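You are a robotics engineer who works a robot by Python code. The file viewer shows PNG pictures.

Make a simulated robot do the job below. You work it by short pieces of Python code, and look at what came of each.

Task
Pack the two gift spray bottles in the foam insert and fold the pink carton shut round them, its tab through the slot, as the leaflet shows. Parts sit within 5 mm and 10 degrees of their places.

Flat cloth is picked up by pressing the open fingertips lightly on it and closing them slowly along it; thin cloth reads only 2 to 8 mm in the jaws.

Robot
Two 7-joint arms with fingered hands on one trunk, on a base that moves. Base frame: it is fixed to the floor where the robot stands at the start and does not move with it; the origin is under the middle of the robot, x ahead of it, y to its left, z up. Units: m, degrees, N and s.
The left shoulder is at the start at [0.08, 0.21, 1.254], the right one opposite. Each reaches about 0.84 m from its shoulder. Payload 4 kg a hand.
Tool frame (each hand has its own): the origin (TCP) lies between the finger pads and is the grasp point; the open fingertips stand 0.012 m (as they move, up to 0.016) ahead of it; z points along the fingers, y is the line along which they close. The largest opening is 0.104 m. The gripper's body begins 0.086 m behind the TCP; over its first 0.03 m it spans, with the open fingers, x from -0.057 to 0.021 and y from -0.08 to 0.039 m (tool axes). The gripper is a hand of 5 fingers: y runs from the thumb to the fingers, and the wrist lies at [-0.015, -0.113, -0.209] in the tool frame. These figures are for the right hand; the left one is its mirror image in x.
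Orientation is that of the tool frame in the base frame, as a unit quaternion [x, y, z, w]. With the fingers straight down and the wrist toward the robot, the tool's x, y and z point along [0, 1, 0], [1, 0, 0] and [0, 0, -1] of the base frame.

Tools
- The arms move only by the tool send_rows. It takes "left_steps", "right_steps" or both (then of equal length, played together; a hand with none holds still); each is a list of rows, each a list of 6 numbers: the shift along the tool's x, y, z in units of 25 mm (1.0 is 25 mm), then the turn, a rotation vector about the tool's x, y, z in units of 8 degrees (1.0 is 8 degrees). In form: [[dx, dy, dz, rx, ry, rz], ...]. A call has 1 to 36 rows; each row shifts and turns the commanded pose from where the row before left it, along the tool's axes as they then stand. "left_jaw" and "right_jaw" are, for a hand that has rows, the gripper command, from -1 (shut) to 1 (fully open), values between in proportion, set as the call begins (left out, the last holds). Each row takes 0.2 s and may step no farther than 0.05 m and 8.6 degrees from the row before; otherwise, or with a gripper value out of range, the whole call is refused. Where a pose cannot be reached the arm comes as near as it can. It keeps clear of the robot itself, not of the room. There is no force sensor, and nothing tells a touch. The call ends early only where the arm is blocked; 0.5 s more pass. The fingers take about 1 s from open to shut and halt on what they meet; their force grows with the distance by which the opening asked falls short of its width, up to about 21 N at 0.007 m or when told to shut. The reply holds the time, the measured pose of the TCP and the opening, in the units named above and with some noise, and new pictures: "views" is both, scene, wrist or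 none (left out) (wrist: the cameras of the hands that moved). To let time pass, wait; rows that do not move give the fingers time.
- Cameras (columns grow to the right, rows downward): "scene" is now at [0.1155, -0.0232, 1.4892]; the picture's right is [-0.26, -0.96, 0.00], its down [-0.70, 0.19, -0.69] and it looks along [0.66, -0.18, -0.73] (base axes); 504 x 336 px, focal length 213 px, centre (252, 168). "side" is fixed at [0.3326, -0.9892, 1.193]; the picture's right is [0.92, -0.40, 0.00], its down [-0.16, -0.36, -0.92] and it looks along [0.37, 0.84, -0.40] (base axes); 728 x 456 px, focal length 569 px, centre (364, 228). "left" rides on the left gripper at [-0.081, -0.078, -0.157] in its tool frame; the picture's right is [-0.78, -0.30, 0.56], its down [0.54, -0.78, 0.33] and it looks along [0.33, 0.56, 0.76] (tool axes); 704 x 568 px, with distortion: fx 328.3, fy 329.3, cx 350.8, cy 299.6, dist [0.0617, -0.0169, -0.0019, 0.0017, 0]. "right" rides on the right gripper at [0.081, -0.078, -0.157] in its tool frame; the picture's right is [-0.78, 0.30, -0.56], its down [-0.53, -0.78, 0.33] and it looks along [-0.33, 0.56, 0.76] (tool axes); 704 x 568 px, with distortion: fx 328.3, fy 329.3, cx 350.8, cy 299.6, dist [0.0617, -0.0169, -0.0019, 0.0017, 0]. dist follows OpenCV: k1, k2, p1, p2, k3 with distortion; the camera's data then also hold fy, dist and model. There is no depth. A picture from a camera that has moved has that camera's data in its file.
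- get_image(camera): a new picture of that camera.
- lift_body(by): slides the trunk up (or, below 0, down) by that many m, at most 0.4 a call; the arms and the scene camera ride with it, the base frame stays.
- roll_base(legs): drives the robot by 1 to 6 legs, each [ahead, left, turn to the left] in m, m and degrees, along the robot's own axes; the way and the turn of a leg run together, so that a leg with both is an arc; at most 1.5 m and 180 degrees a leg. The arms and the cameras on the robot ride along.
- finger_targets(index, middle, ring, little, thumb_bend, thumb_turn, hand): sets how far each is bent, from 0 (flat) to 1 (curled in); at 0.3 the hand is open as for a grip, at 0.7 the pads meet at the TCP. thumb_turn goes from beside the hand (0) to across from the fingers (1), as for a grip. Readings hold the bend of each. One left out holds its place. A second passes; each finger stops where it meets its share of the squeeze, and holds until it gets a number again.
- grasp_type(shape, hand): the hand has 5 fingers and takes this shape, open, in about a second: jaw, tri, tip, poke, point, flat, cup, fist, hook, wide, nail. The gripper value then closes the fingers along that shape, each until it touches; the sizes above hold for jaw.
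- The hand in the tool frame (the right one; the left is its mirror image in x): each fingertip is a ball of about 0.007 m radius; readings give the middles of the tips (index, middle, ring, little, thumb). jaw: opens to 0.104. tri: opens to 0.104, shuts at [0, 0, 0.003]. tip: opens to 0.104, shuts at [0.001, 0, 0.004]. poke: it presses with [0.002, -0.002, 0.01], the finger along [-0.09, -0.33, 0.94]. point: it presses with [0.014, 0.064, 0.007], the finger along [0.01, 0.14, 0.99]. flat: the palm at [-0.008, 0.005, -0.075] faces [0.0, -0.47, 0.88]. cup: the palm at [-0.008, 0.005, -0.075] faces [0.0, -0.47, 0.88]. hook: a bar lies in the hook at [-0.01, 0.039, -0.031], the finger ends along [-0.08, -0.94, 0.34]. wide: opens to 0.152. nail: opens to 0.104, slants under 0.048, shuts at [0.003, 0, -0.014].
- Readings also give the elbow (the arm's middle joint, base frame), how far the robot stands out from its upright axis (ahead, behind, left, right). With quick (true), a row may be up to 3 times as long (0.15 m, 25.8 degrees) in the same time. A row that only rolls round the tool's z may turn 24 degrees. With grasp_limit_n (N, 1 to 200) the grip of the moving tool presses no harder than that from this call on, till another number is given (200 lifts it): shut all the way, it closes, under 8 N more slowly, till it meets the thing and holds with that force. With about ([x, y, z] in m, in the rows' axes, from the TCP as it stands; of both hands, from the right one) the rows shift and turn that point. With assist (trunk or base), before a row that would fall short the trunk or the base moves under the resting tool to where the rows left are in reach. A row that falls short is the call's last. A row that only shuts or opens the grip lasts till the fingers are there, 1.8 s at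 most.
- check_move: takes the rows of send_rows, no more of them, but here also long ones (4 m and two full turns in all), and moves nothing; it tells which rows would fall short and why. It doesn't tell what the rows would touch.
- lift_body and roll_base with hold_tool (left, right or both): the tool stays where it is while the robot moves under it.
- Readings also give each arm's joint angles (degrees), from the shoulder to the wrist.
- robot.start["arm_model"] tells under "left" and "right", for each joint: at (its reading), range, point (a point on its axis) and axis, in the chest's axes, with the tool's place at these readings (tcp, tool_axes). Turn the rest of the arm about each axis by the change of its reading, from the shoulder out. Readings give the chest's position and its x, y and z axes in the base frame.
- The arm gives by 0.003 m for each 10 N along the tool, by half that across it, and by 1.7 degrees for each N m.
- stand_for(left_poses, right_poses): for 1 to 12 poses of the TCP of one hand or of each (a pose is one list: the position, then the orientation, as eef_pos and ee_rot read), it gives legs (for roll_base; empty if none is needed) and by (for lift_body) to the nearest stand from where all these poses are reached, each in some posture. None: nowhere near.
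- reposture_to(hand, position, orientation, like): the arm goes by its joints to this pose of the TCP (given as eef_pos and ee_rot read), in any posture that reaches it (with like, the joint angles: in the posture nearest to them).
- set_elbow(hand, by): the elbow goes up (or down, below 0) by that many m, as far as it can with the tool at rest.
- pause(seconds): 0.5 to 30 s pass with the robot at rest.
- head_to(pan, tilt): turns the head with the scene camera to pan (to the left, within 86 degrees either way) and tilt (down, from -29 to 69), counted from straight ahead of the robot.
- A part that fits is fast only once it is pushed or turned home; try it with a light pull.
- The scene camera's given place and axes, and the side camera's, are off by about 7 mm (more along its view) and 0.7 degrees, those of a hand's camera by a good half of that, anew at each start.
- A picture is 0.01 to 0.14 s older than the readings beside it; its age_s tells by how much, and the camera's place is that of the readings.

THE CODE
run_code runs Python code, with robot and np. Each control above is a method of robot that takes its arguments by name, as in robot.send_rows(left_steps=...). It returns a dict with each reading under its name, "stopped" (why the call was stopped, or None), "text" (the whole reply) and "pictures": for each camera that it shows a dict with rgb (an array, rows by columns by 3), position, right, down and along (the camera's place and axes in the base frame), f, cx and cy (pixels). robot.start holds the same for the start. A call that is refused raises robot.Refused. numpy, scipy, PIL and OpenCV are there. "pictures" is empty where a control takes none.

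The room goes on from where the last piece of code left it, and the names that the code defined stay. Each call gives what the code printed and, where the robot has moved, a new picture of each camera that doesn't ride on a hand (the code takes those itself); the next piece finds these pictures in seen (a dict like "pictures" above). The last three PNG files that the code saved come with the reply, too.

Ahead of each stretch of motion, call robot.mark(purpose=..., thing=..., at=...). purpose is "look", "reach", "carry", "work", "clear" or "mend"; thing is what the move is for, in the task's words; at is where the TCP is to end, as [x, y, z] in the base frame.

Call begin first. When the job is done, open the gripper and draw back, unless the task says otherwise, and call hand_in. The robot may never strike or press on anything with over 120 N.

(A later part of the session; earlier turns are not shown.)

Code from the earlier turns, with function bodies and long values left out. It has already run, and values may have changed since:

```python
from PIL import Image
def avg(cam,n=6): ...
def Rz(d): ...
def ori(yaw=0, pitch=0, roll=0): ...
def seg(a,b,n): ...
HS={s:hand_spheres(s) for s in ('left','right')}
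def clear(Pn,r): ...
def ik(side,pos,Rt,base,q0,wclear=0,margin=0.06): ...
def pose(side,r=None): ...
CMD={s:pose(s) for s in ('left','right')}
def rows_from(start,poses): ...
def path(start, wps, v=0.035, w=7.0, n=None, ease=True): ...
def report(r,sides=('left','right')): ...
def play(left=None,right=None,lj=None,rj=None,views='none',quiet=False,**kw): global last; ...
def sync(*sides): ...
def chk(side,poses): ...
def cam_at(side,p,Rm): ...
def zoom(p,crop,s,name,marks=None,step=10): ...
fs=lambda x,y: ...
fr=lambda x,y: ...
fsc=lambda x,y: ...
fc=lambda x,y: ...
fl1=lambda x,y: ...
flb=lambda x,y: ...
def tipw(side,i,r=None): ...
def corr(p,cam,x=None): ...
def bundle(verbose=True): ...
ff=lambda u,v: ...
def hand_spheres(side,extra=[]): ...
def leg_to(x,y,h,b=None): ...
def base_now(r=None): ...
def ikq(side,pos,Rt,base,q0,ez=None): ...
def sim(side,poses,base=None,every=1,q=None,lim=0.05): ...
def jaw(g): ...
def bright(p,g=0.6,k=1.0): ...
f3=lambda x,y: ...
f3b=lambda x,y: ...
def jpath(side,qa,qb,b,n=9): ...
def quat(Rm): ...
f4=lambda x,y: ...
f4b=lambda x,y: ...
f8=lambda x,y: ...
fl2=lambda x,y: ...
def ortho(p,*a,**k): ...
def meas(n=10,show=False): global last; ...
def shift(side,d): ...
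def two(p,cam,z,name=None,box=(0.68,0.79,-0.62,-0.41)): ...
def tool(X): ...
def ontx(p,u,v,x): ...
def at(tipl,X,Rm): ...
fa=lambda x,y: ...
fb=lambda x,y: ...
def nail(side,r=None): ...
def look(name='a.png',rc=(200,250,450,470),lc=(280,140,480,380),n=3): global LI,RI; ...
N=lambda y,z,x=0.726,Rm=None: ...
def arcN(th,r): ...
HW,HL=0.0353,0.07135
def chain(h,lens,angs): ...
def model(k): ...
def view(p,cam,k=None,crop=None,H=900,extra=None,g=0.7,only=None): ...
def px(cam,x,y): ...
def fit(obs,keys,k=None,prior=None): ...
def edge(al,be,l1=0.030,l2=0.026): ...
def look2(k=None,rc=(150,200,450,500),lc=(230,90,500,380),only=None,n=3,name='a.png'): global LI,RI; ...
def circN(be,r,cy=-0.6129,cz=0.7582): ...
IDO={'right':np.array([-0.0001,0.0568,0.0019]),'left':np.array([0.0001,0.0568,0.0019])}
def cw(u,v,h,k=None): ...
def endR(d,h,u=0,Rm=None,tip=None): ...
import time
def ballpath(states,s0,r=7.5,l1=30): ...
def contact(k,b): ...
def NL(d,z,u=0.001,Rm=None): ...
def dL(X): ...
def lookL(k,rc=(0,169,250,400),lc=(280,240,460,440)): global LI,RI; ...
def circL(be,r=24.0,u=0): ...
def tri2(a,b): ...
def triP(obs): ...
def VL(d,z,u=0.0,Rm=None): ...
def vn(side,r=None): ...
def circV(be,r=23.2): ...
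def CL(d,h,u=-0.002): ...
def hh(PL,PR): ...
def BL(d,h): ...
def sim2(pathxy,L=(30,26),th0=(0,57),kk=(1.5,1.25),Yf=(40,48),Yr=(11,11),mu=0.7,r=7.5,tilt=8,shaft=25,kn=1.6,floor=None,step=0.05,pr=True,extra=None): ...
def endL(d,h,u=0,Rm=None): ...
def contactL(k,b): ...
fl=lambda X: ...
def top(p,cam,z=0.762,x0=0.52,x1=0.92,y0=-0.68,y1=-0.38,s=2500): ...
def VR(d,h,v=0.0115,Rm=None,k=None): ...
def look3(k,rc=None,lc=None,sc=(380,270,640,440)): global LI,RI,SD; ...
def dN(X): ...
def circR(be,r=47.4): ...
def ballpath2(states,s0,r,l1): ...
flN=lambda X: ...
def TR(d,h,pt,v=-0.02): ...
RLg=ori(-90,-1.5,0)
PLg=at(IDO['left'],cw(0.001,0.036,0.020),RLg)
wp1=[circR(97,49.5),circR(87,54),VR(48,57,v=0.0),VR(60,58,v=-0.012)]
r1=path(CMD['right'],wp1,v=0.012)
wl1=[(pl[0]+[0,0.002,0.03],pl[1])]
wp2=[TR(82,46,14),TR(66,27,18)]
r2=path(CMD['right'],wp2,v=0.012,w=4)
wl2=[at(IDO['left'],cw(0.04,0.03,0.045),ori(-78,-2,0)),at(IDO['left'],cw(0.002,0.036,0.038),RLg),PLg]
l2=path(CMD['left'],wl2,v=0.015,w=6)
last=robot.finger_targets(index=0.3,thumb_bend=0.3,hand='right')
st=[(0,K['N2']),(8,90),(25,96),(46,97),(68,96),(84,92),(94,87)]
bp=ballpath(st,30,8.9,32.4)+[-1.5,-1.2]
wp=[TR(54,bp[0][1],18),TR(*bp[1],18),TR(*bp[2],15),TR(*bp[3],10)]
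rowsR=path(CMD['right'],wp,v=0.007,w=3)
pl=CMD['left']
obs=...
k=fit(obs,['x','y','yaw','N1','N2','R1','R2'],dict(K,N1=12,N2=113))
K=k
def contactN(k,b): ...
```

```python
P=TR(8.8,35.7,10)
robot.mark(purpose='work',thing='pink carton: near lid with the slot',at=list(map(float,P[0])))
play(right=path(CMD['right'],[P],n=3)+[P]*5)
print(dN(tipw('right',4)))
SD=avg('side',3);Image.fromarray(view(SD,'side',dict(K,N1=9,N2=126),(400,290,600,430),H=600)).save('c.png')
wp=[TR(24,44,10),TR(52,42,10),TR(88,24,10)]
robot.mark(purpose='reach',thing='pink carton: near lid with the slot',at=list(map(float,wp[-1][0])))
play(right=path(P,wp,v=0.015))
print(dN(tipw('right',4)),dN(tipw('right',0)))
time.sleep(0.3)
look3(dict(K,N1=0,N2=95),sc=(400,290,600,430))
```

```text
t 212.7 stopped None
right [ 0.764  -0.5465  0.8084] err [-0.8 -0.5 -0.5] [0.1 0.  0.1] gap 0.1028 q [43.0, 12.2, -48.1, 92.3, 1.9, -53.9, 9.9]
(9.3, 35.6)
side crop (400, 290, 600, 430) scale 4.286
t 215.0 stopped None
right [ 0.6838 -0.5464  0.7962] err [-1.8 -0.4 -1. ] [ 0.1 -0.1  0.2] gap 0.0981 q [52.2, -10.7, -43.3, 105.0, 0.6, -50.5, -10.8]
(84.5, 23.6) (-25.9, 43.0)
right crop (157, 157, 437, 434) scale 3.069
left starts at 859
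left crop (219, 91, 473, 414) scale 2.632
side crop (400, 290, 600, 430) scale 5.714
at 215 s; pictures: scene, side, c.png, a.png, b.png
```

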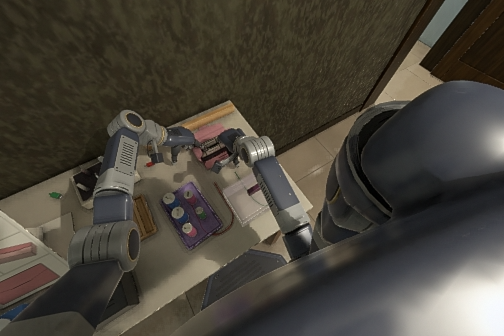

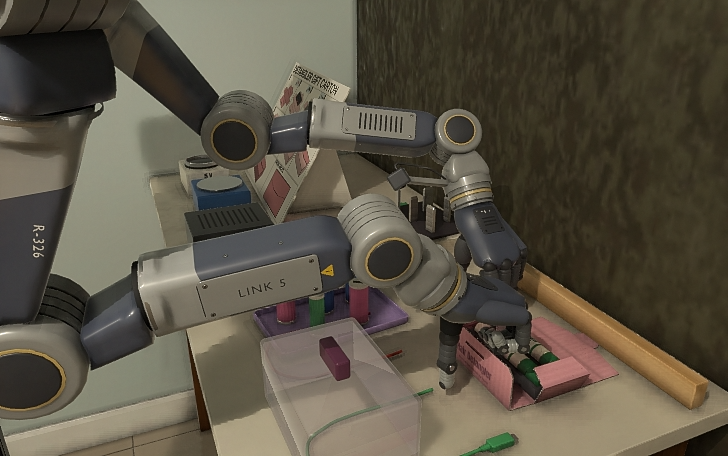

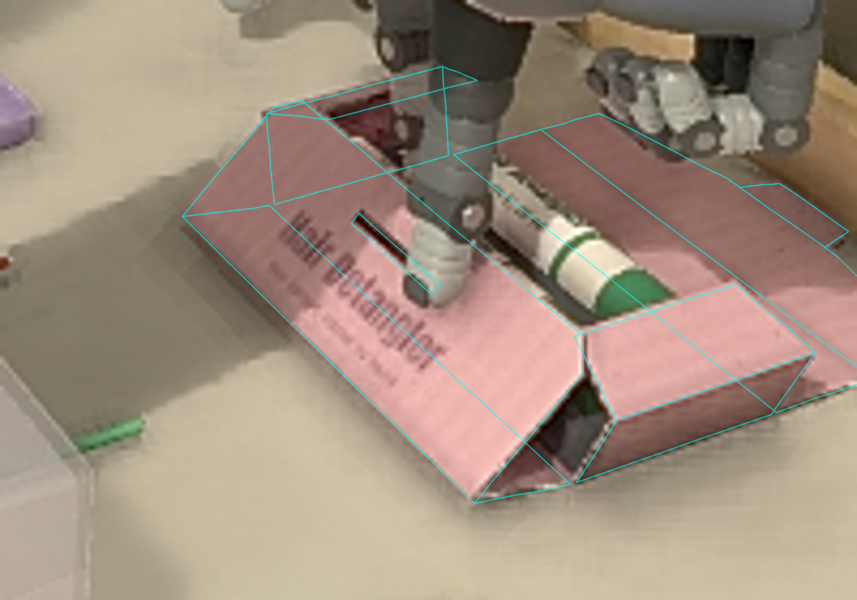

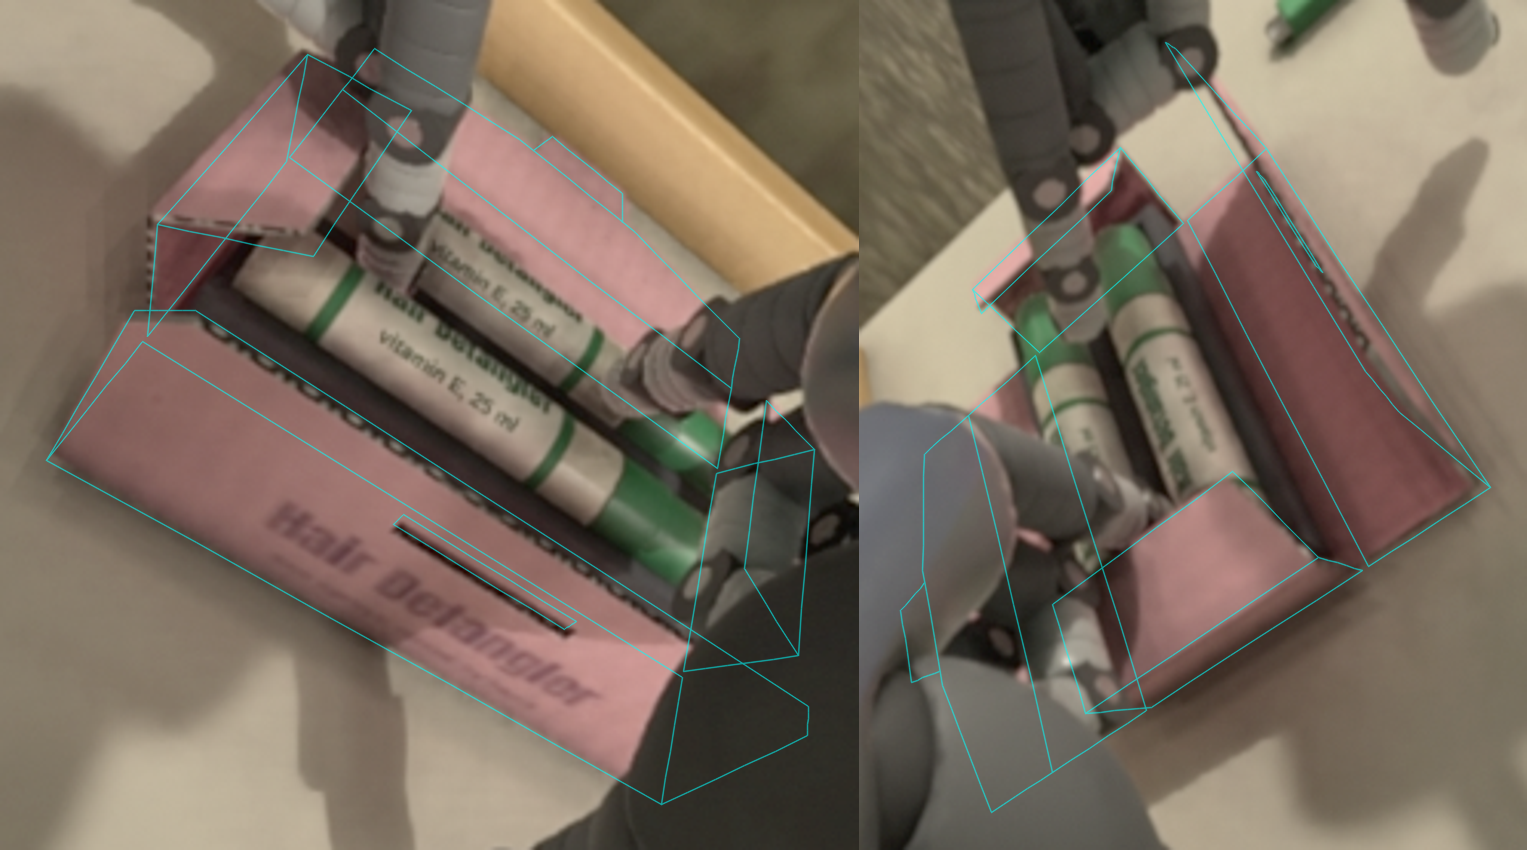

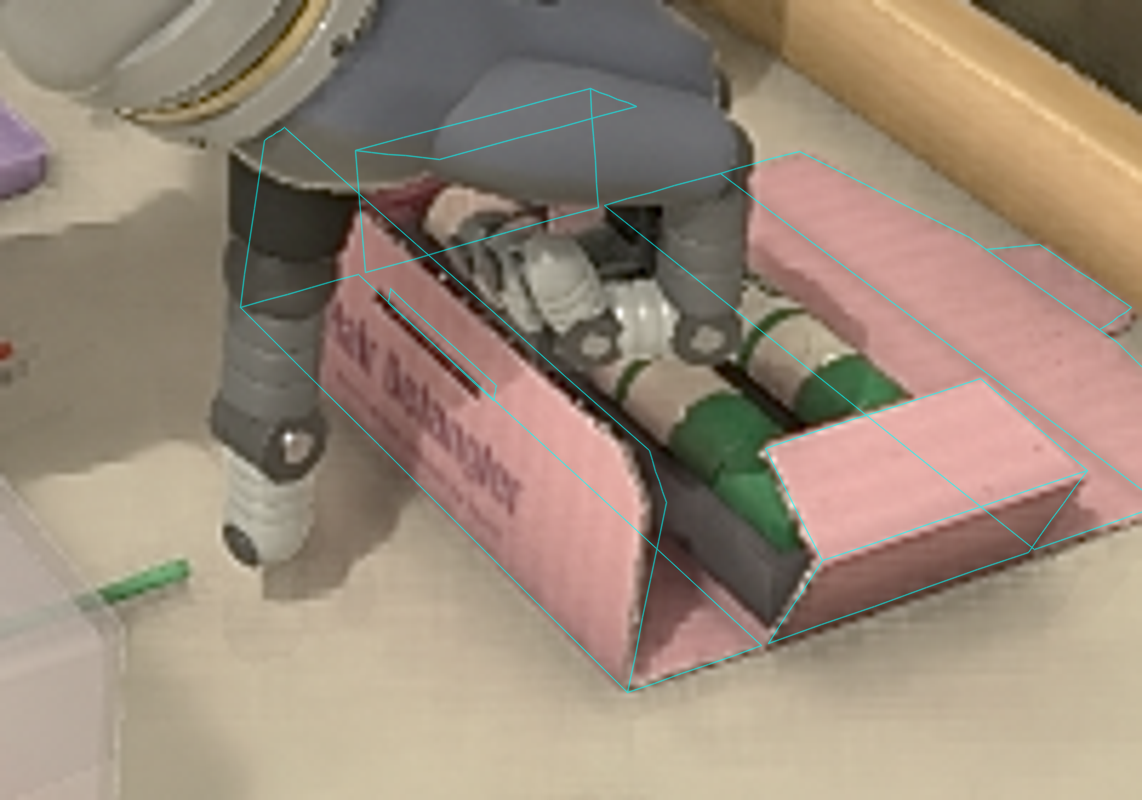

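```python
K['N1']=0;K['N2']=91
look3(K)
report(last)
print(last['left_fingertips'],last['right_fingertips'])
```

```text
right crop (157, 157, 437, 434) scale 3.069
left starts at 859
left crop (219, 87, 473, 414) scale 2.599
side crop (380, 270, 640, 440) scale 4.706
t 215.0 stopped None
left [ 0.7564 -0.4279  0.7854] err [-0.9 -0.9  4.1] [-0.7  0.  -0.3] gap 0.1018 q [-18.9, 50.5, -9.3, 33.0, 42.6, -71.9, -76.4]
right [ 0.6838 -0.5464  0.7962] err [-1.8 -0.4 -1. ] [ 0.1 -0.1  0.2] gap 0.0981 q [52.2, -10.7, -43.3, 105.0, 0.6, -50.5, -10.8]
[[-0.0015, 0.0571, 0.0029], [0.0088, -0.0041, -0.047], [0.0249, -0.0067, -0.0549], [0.0362, -0.0079, -0.062], [0.0007, -0.0585, 0.0021]] [[0.006, 0.0576, 0.0028], [-0.0093, -0.0043, -0.0469], [-0.0249, -0.0065, -0.0555], [-0.0361, -0.0081, -0.0624], [-0.0007, -0.0545, 0.0024]]
at 215 s; pictures: a.png, b.png
```

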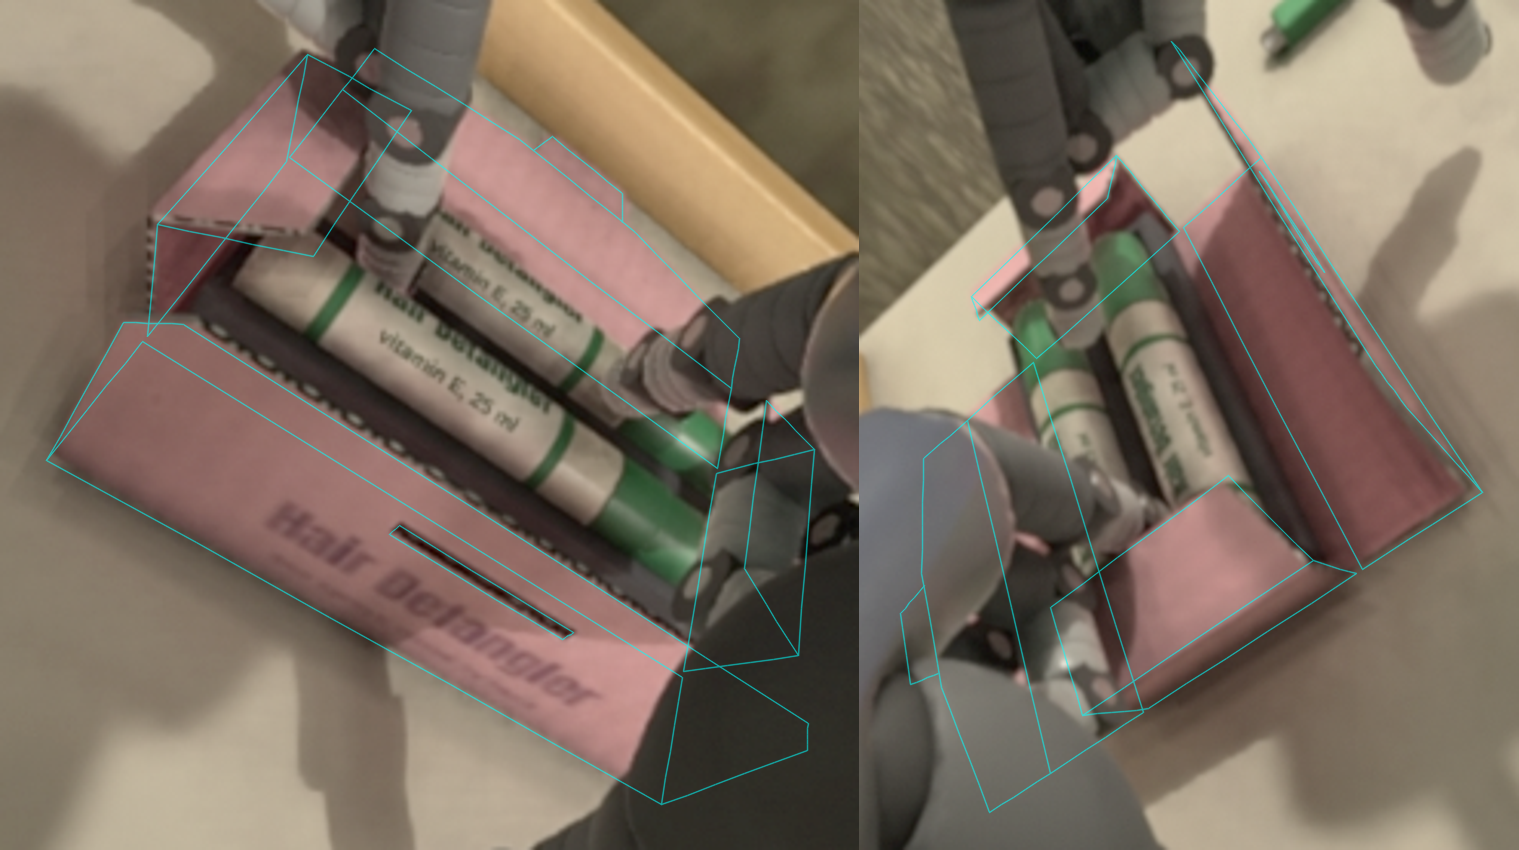

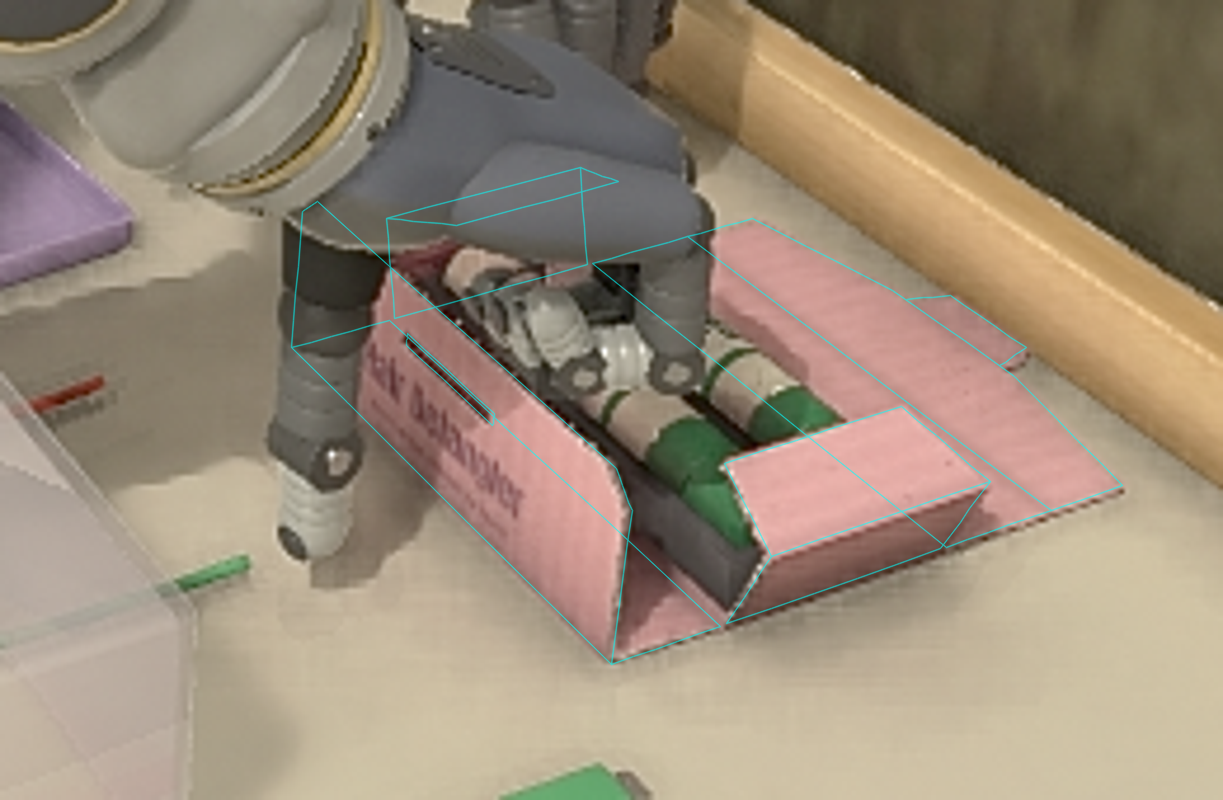

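```python
np.set_printoptions(suppress=True,linewidth=200)
print(np.c_[HS['right'][0],HS['right'][1]].round(3))
PP=np.array([0.003,0,-0.014])
def PN(al,be,s,pt,v,yaw=0,roll=0):
    a,f=np.radians(al),np.radians(al+be)
    d=32.4*np.cos(a)+s*np.cos(f);h=32.4*np.sin(a)+s*np.sin(f)
    return at(PP,cw(-HW-d*1e-3,v,h*1e-3),ori(K['yaw']+yaw,pt,roll))
for v in (-0.017,-0.005,0.005):
    print('v',v)
    for al,be,pt in ((0,91,5),(15,100,-10),(30,102,-25),(45,97,-35),(60,88,-42)):
        P_=PN(al,be,41,pt,v);print(al,be,pt,P_[0].round(4),hh(CMD['left'],P_))
ps=[PN(al,be,41,pt,-0.005) for al,be,pt in ((0,91,5),(15,100,-10),(30,102,-25),(45,97,-35),(60,88,-42))]
sim('right',ps,None,1);chk('right',ps);
```

```text
[[-0.015 -0.071 -0.153  0.043]
 [-0.015 -0.045 -0.125  0.036]
 [ 0.    -0.01  -0.095  0.02 ]
 [-0.035 -0.01  -0.095  0.02 ]
 [ 0.01   0.024 -0.072  0.012]
 [-0.012  0.026 -0.072  0.012]
 [-0.044  0.018 -0.082  0.012]
 [ 0.    -0.048 -0.08   0.018]
 [ 0.    -0.052 -0.045  0.012]
 [ 0.081 -0.078 -0.157  0.025]
 [ 0.05  -0.08  -0.16   0.012]
 [-0.04   0.021 -0.044  0.008]
 [-0.027  0.025 -0.035  0.008]
 [-0.01   0.028 -0.029  0.008]
 [ 0.005  0.042 -0.03   0.009]]
v -0.017
0 91 5 [ 0.6846 -0.5458  0.7876] (np.float64(0.0708), array([-0.01 ,  0.024, -0.072]), np.float64(0.012), array([ 0.01 ,  0.024, -0.072]), np.float64(0.012))
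15 100 -10 [ 0.6987 -0.5458  0.7924] (np.float64(0.0601), array([-0.01 ,  0.024, -0.072]), np.float64(0.012), array([ 0.01 ,  0.024, -0.072]), np.float64(0.012))
30 102 -25 [ 0.7086 -0.5458  0.7946] (np.float64(0.0574), array([ 0.012,  0.026, -0.072]), np.float64(0.012), array([ 0.01 ,  0.024, -0.072]), np.float64(0.012))
45 97 -35 [ 0.7165 -0.5458  0.7973] (np.float64(0.0448), array([ 0.015, -0.045, -0.125]), np.float64(0.036), array([ 0.081, -0.078, -0.157]), np.float64(0.025))
60 88 -42 [ 0.7243 -0.5458  0.8   ] (np.float64(0.0395), array([ 0.015, -0.045, -0.125]), np.float64(0.036), array([ 0.081, -0.078, -0.157]), np.float64(0.025))
v -0.005
0 91 5 [ 0.6846 -0.5338  0.7876] (np.float64(0.0605), array([-0.01 ,  0.024, -0.072]), np.float64(0.012), array([ 0.01 ,  0.024, -0.072]), np.float64(0.012))
15 100 -10 [ 0.6987 -0.5338  0.7924] (np.float64(0.0483), array([-0.01 ,  0.024, -0.072]), np.float64(0.012), array([ 0.01 ,  0.024, -0.072]), np.float64(0.012))
30 102 -25 [ 0.7086 -0.5338  0.7946] (np.float64(0.0455), array([ 0.012,  0.026, -0.072]), np.float64(0.012), array([ 0.01 ,  0.024, -0.072]), np.float64(0.012))
45 97 -35 [ 0.7165 -0.5338  0.7973] (np.float64(0.0354), array([ 0.015, -0.071, -0.153]), np.float64(0.043), array([ 0.081, -0.078, -0.157]), np.float64(0.025))
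60 88 -42 [ 0.7243 -0.5338  0.8   ] (np.float64(0.0303), array([ 0.015, -0.045, -0.125]), np.float64(0.036), array([ 0.081, -0.078, -0.157]), np.float64(0.025))
v 0.005
0 91 5 [ 0.6846 -0.5238  0.7876] (np.float64(0.0523), array([-0.01 ,  0.024, -0.072]), np.float64(0.012), array([ 0.01 ,  0.024, -0.072]), np.float64(0.012))
15 100 -10 [ 0.6987 -0.5238  0.7924] (np.float64(0.0385), array([-0.01 ,  0.024, -0.072]), np.float64(0.012), array([ 0.01 ,  0.024, -0.072]), np.float64(0.012))
30 102 -25 [ 0.7085 -0.5238  0.7946] (np.float64(0.0356), array([ 0.012,  0.026, -0.072]), np.float64(0.012), array([ 0.01 ,  0.024, -0.072]), np.float64(0.012))
45 97 -35 [ 0.7165 -0.5238  0.7973] (np.float64(0.0265), array([ 0.015, -0.071, -0.153]), np.float64(0.043), array([ 0.081, -0.078, -0.157]), np.float64(0.025))
60 88 -42 [ 0.7243 -0.5238  0.8   ] (np.float64(0.021), array([ 0.015, -0.071, -0.153]), np.float64(0.043), array([ 0.081, -0.078, -0.157]), np.float64(0.025))
0 [ 0.6846 -0.5338  0.7876] [ 50.  -5. -48. 102.  -3. -57.  -1.] elb [ 0.26 -0.54  0.92] 0.0 0.0 {'table': 0.046}
1 [ 0.6987 -0.5338  0.7924] [ 41.  17. -51.  93.   7. -78.  14.] elb [ 0.35 -0.62  0.93] 0.0 0.0 {'table': 0.041}
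2 [ 0.7086 -0.5338  0.7946] [ 30.  32. -46.  79.  19. -90.  18.] elb [ 0.42 -0.65  0.96] 0.0 0.0 {'table': 0.03}
3 [ 0.7165 -0.5338  0.7973] [ 24.  41. -43.  65.  26. -95.  17.] elb [ 0.46 -0.64  0.98] 0.0 0.0 {'table': 0.024}
4 [ 0.7243 -0.5338  0.8   ] [ 19.  47. -41.  53.  30. -97.  15.] elb [ 0.49 -0.64  1.  ] 0.0 0.0 {'table': 0.02}
every row is in reach
right fingertips at the last pose, as now bent (base frame): [[0.765, -0.528, 0.759], [0.752, -0.543, 0.837], [0.755, -0.559, 0.845], [0.759, -0.57, 0.851], [0.681, -0.535, 0.834]]
at 215 s; pictures: scene, side
```

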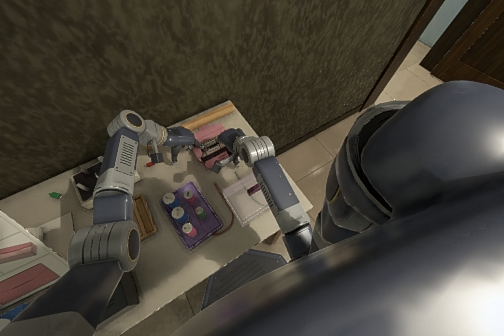

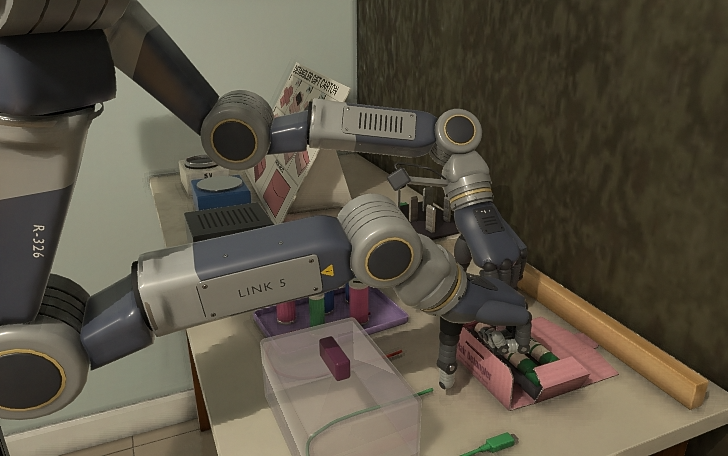

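```python
Pp=PN(0,91,34.8,1,-0.001)
robot.mark(purpose='reach',thing='pink carton: near lid',at=[float(x) for x in Pp[0]])
mid=(np.array([Pp[0][0]+0.001,-0.533,0.796]),ori(0,7,0))
rp=path(CMD['right'],[mid],n=3,ease=False)+path(mid,[Pp],n=4)
Lp=(CMD['left'][0]+[0,0,-0.0033],CMD['left'][1])
play(left=path(CMD['left'],[Lp],n=5),right=rp,rj=jaw(0.018))
print(last['right_fingertips'],dN(tipw('right',0)),dN(tipw('right',4)),tipw('left',0))
look3(K)
```

```text
t 216.9 stopped None
left [ 0.7598 -0.4267  0.7843] err [2.5 0.3 6.3] [-1.2 -0.1  0.2] gap 0.1048 q [-18.7, 50.6, -9.0, 32.5, 42.8, -71.3, -76.9]
right [ 0.682  -0.5311  0.7816] err [-1.5 -1.3  0.2] [-0.3 -0.1 -0. ] gap 0.0196 q [49.8, -2.2, -50.2, 100.9, -3.6, -61.3, 2.5]
[[0.0032, 0.0168, -0.0133], [-0.0093, -0.0036, -0.048], [-0.0255, -0.007, -0.0561], [-0.0361, -0.0081, -0.0624], [0.0022, -0.0187, -0.0156]] (16.6, 34.6) (52.1, 36.2) [ 0.7517 -0.4865  0.7814]
right crop (200, 133, 480, 432) scale 2.843
left starts at 795
left crop (222, 83, 474, 408) scale 2.615
side crop (380, 270, 640, 440) scale 4.706
at 217 s; pictures: scene, side, a.png, b.png
```

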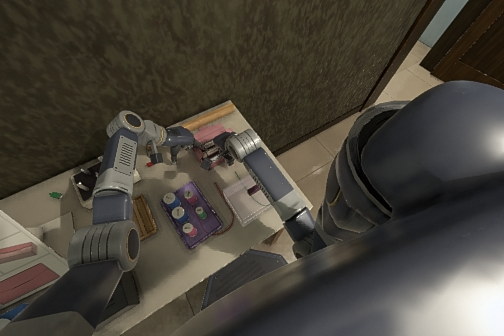

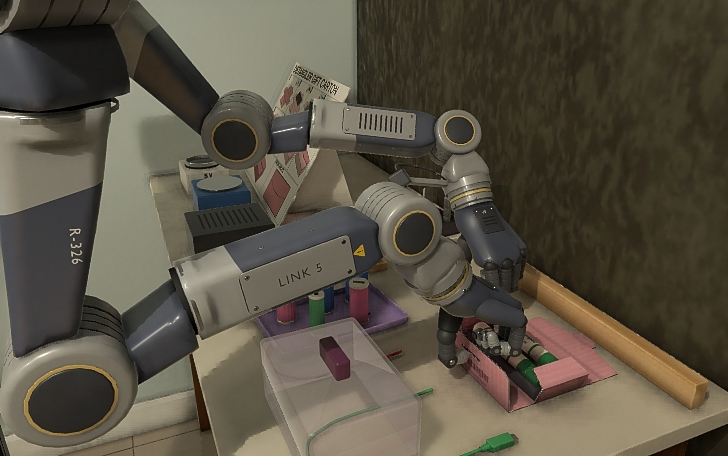

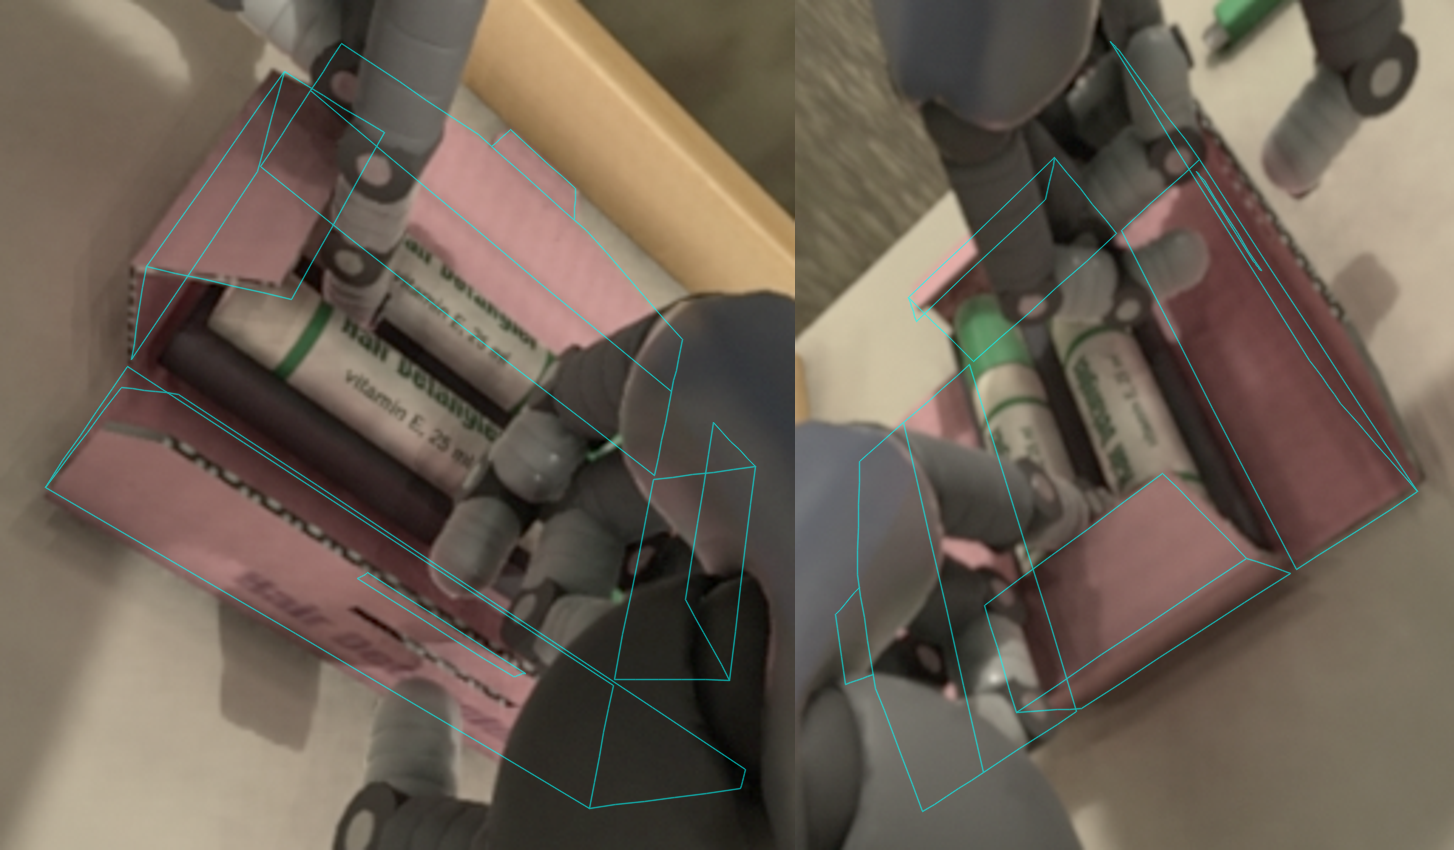

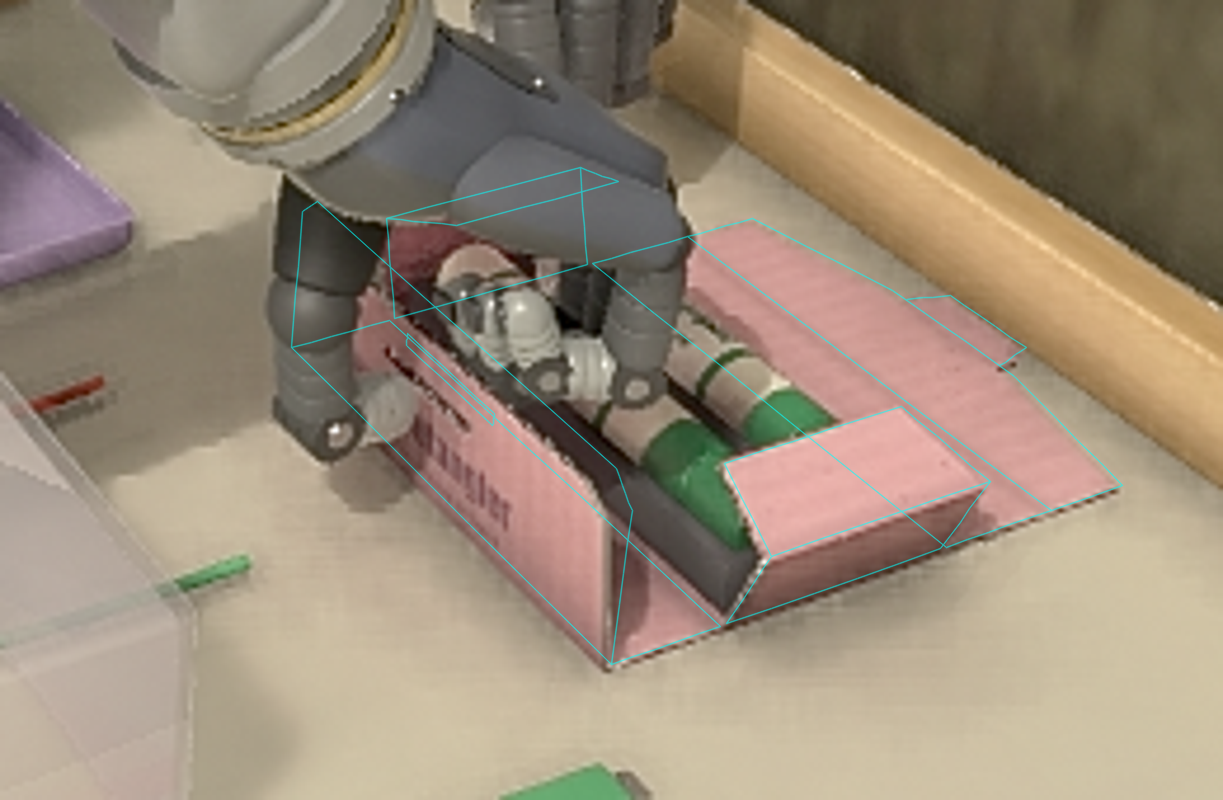

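```python
play(right=[CMD['right']],rj=-1)
print(last['right_fingertips'],dN(tipw('right',0)),dN(tipw('right',4)),tipw('left',0))
look3(K,rc=(200,200,480,440),sc=(420,300,580,430))
```

```text
t 219.3 stopped None
right [ 0.6837 -0.5312  0.7808] err [ 0.2 -1.4 -0.6] [-0.4 -0.4 -0. ] gap 0.0002 q [49.8, -2.1, -50.2, 100.8, -3.5, -61.1, 2.5]
[[0.0046, 0.0033, -0.0152], [-0.0092, -0.0025, -0.058], [-0.0249, -0.0058, -0.0653], [-0.0373, -0.0053, -0.0693], [0.0034, -0.0096, -0.0158]] (28.5, 35.4) (41.4, 35.7) [ 0.7514 -0.4876  0.7815]
right crop (200, 200, 480, 440) scale 3.542
left starts at 991
left crop (221, 82, 474, 407) scale 2.615
side crop (420, 300, 580, 430) scale 6.154
at 219 s; pictures: scene, side, a.png, b.png
```

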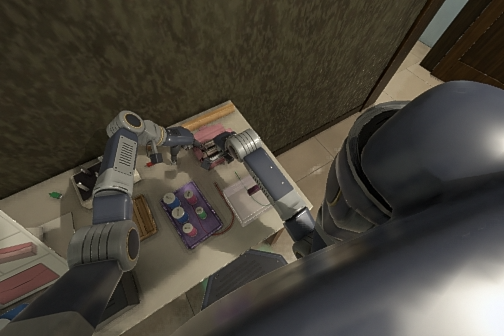

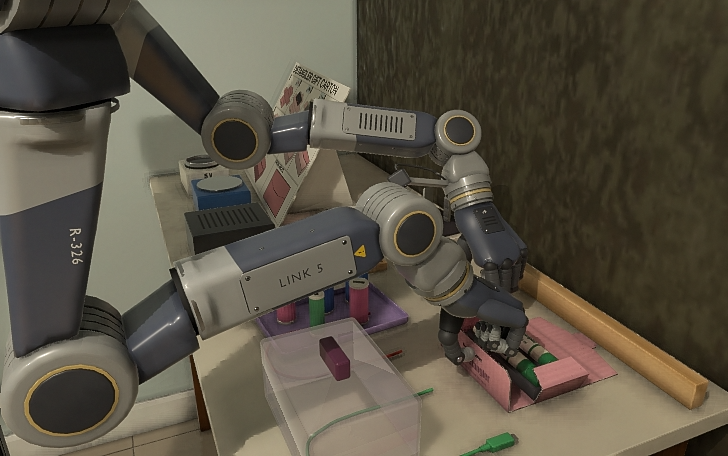

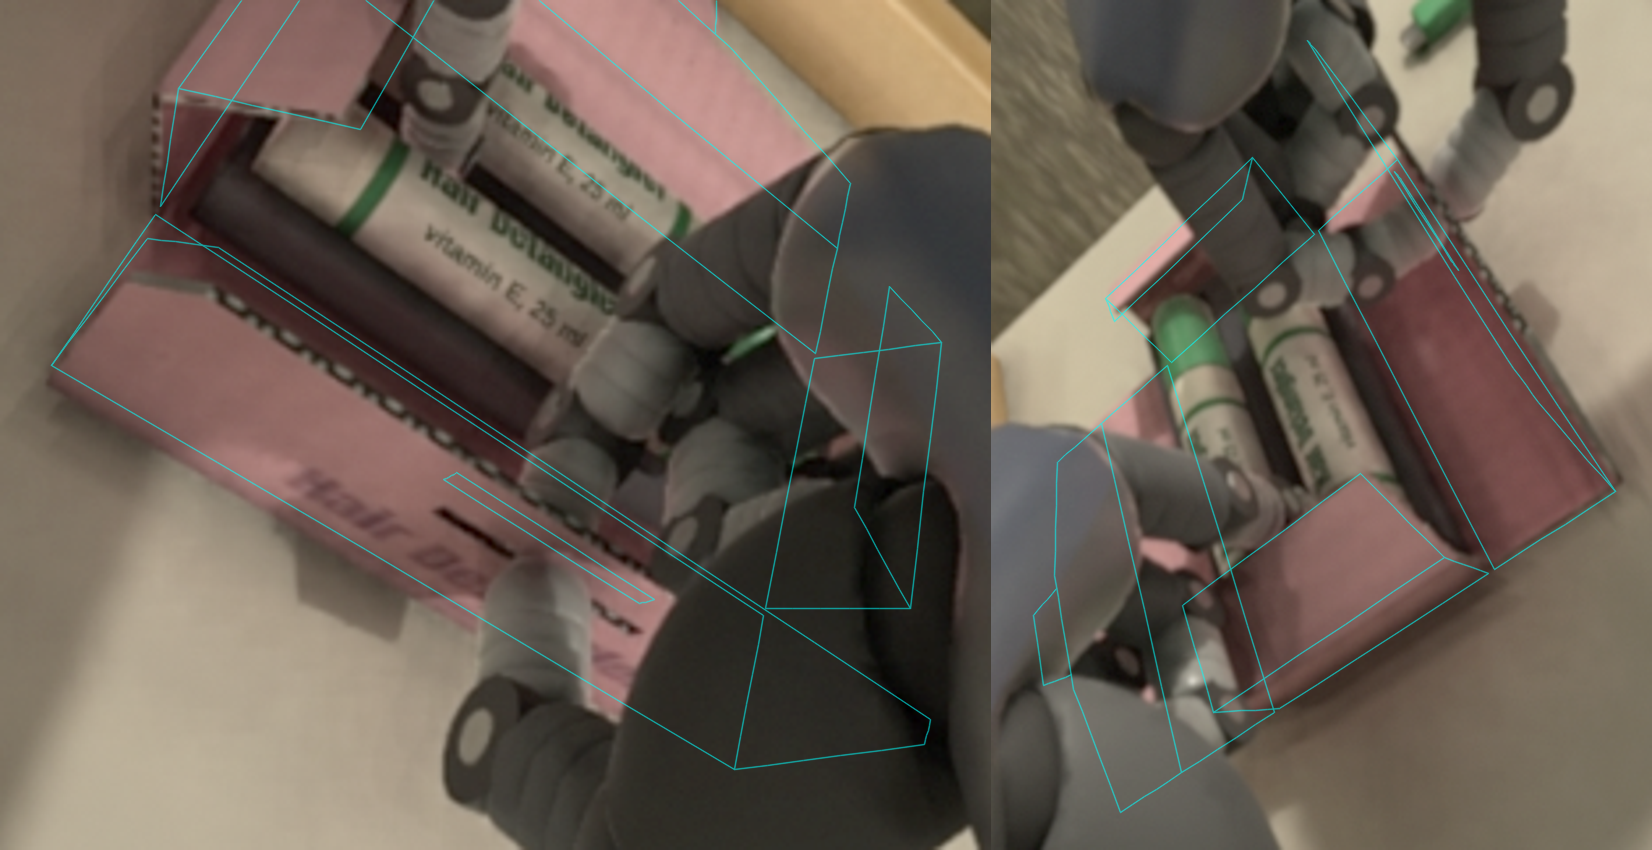

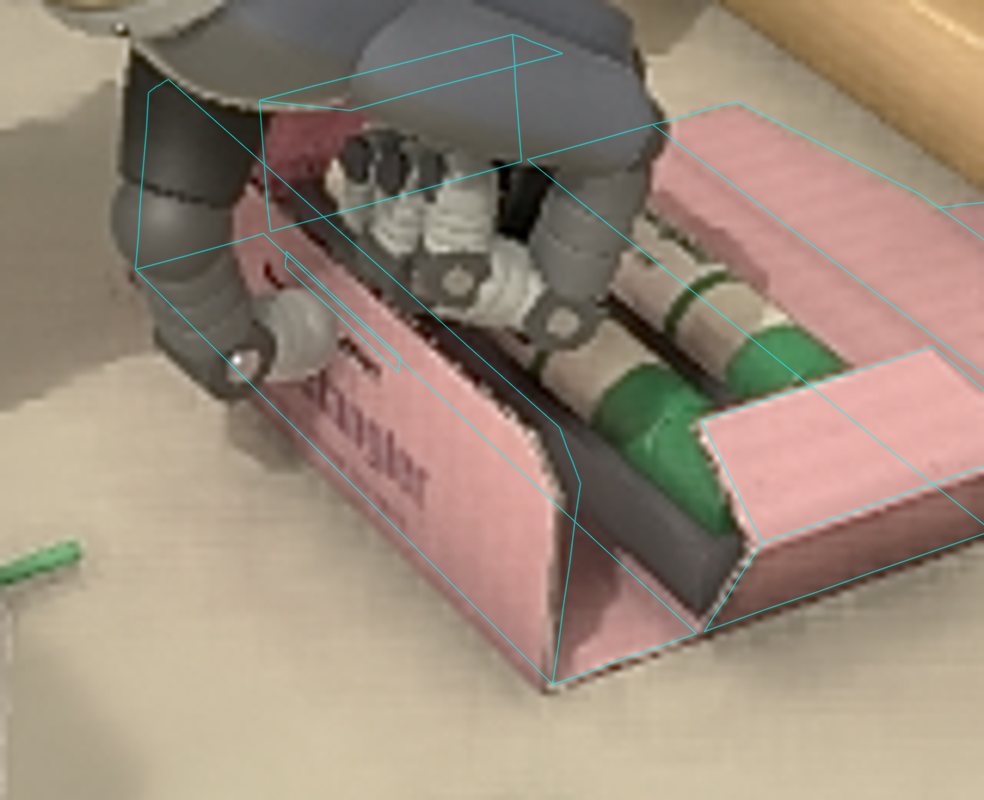

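```python
obs=[('N1l',px('right',47,381)),('N1r',px('side',548,692)),('N1l',px('left',1622-991,484)),('N2l',px('right',124,280)),('N3l',px('right',210,289)),('N0r',px('side',695,636)),('N2r',px('side',562,497))]
k2=fit(obs,['x','y','yaw','N2'])
print(dN((tipw('right',0)+tipw('right',4))/2))
```

```text
{'x': 0.7485, 'y': -0.5263, 'yaw': 0.4748, 'N2': 86.6499} res px [ 0.4  0.   0.3 -0.4  0.1 -0.8  2.  -0.7 -2.4  0.3 -0.3  0.3 -0.  -0.6]
(34.9, 35.6)
at 219 s; pictures: none, as the robot has not moved
```

```python
K.update(x=0.7487,y=-0.526,yaw=0.3,N1=0,N2=87)
PP=np.array([0.004,-0.0032,-0.0155]);vP=((Rz(-K['yaw'])@(CMD['right'][0]+CMD['right'][1]@PP-[K['x'],K['y'],0]))[1]);print(vP)
st=[(12,95,-8),(25,100,-17),(38,100,-27)]
W=[PN(a,b,35.4,p,vP) for a,b,p in st]
robot.mark(purpose='work',thing='pink carton: fold near wall up',at=[float(x) for x in PN(64,87,35.4,-40,vP)[0]])
play(right=path(CMD['right'],W,n=8))
report(last,['left'])
c=(tipw('right',0)+tipw('right',4))/2;print(last['right_fingertips'],dN(c),tipw('left',0))
k=dict(K,N1=36,N2=100);look3(k,sc=(420,280,620,430))
```

```text
0.0005196310063615901
t 221.4 stopped None
right [ 0.7072 -0.5298  0.7875] err [-2.8 -0.1 -1.5] [-0.   0.2 -0.1] gap 0.0002 q [30.8, 33.7, -49.1, 76.3, 21.9, -89.7, 18.9]
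t 221.4 stopped None
left [ 0.7567 -0.4267  0.7819] err [-0.6  0.3  3.9] [-1.2 -0.1 -0.3] gap 0.1068 q [-18.7, 50.4, -9.1, 32.5, 42.9, -71.4, -77.3]
[[0.0035, 0.0019, -0.0139], [-0.0089, -0.001, -0.059], [-0.0242, -0.004, -0.067], [-0.0373, -0.0053, -0.0693], [0.0019, -0.0105, -0.0153]] (3.4, 41.8) [ 0.7514 -0.4889  0.7807]
right crop (186, 87, 512, 453) scale 2.322
left starts at 757
left crop (222, 116, 455, 408) scale 2.911
side crop (420, 280, 620, 430) scale 5.333
at 221 s; pictures: scene, side, a.png, b.png
```

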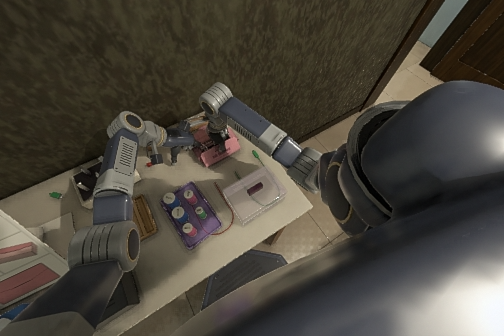

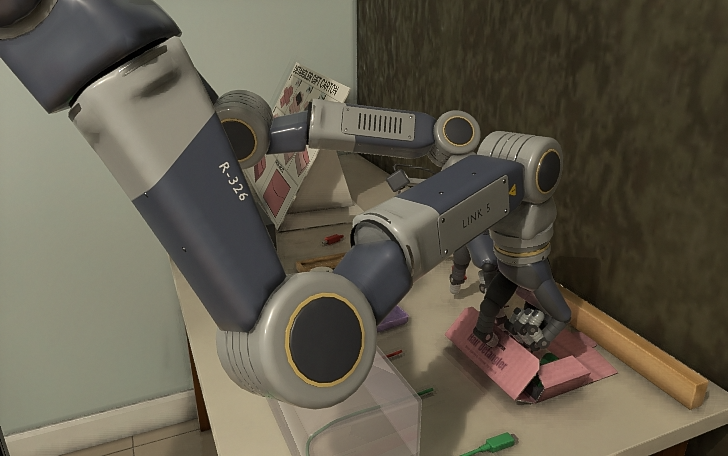

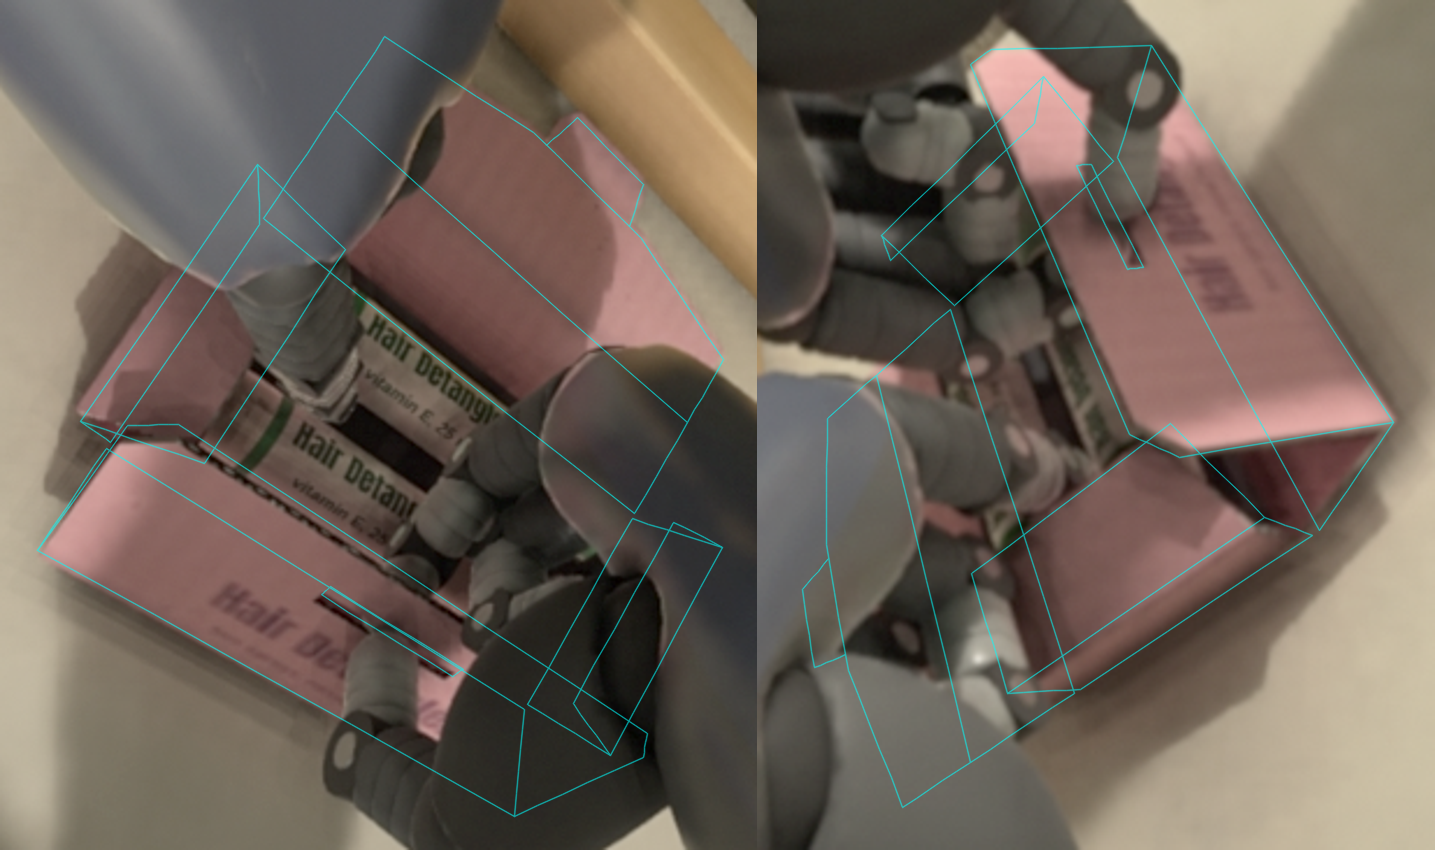

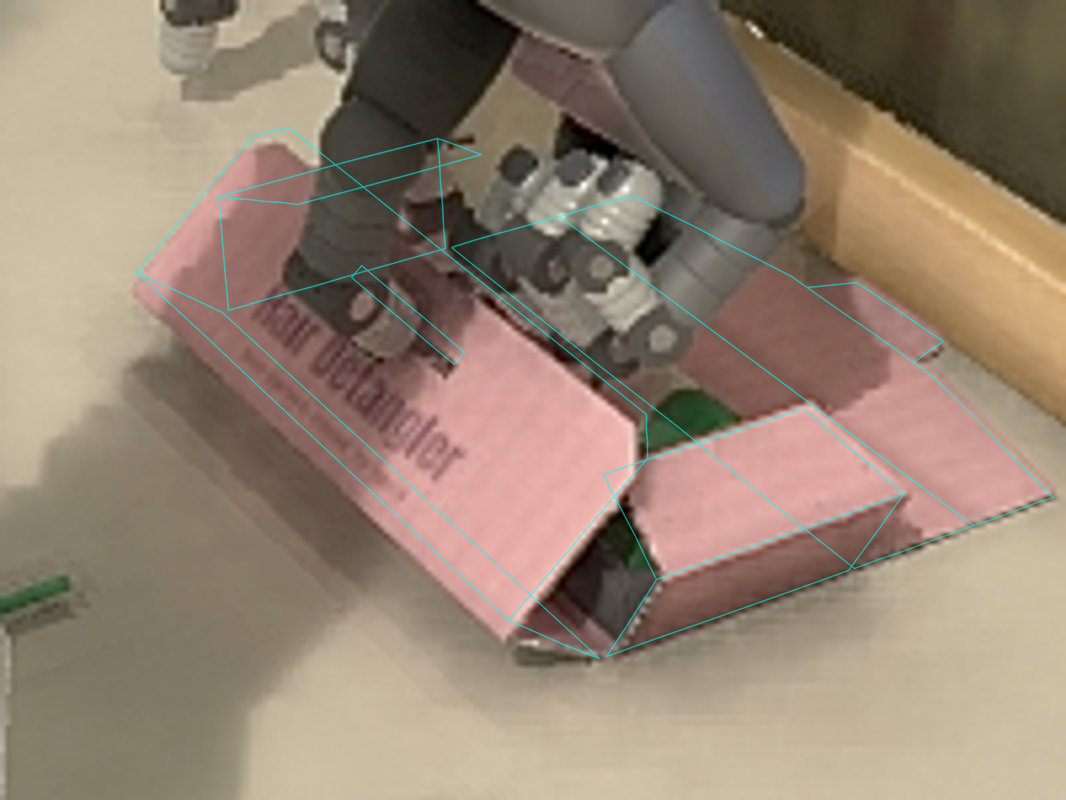

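```python
st=[(53,91,-33),(68,80,-38)]
W=[PN(a,b,35.4,p,vP) for a,b,p in st]
rp=path(CMD['right'],W,n=6)
Lp=(CMD['left'][0]+[0,0,-0.001],CMD['left'][1])
play(right=rp+[rp[-1]]*2,left=[Lp])
c=(tipw('right',0)+tipw('right',4))/2;print(last['right_fingertips'],dN(c),tipw('left',0))
def ik2(d,h,l1=32.4,s=35.4):
    be=np.arccos((d*d+h*h-l1*l1-s*s)/(2*l1*s));al=np.arctan2(h,d)-np.arctan2(s*np.sin(be),l1+s*np.cos(be));return np.degrees([al,be])
ab=ik2(*dN(c));print(ab)
k=dict(K,N1=ab[0],N2=ab[1]);look3(k,sc=(420,280,620,430))
```

```text
t 223.5 stopped None
left [ 0.7582 -0.428   0.7827] err [ 0.9 -1.   5.7] [-1.4 -0.2 -0.1] gap 0.1041 q [-18.8, 50.5, -8.9, 32.3, 43.1, -71.1, -77.3]
right [ 0.7235 -0.5291  0.7957] err [-0.8  0.5  0.5] [ 0.1  0.1 -0.1] gap 0.0002 q [22.3, 44.3, -45.3, 59.7, 30.1, -94.7, 17.5]
[[0.0045, 0.0037, -0.014], [-0.0089, -0.001, -0.059], [-0.0242, -0.004, -0.067], [-0.0373, -0.0053, -0.0693], [0.0021, -0.0117, -0.0152]] (-16.0, 49.1) [ 0.7526 -0.4885  0.7806]
[65.4534 80.8725]
right crop (184, 88, 521, 453) scale 2.329
left starts at 784
left crop (223, 117, 432, 408) scale 2.921
side crop (420, 280, 620, 430) scale 5.333
at 224 s; pictures: scene, side, a.png, b.png
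```

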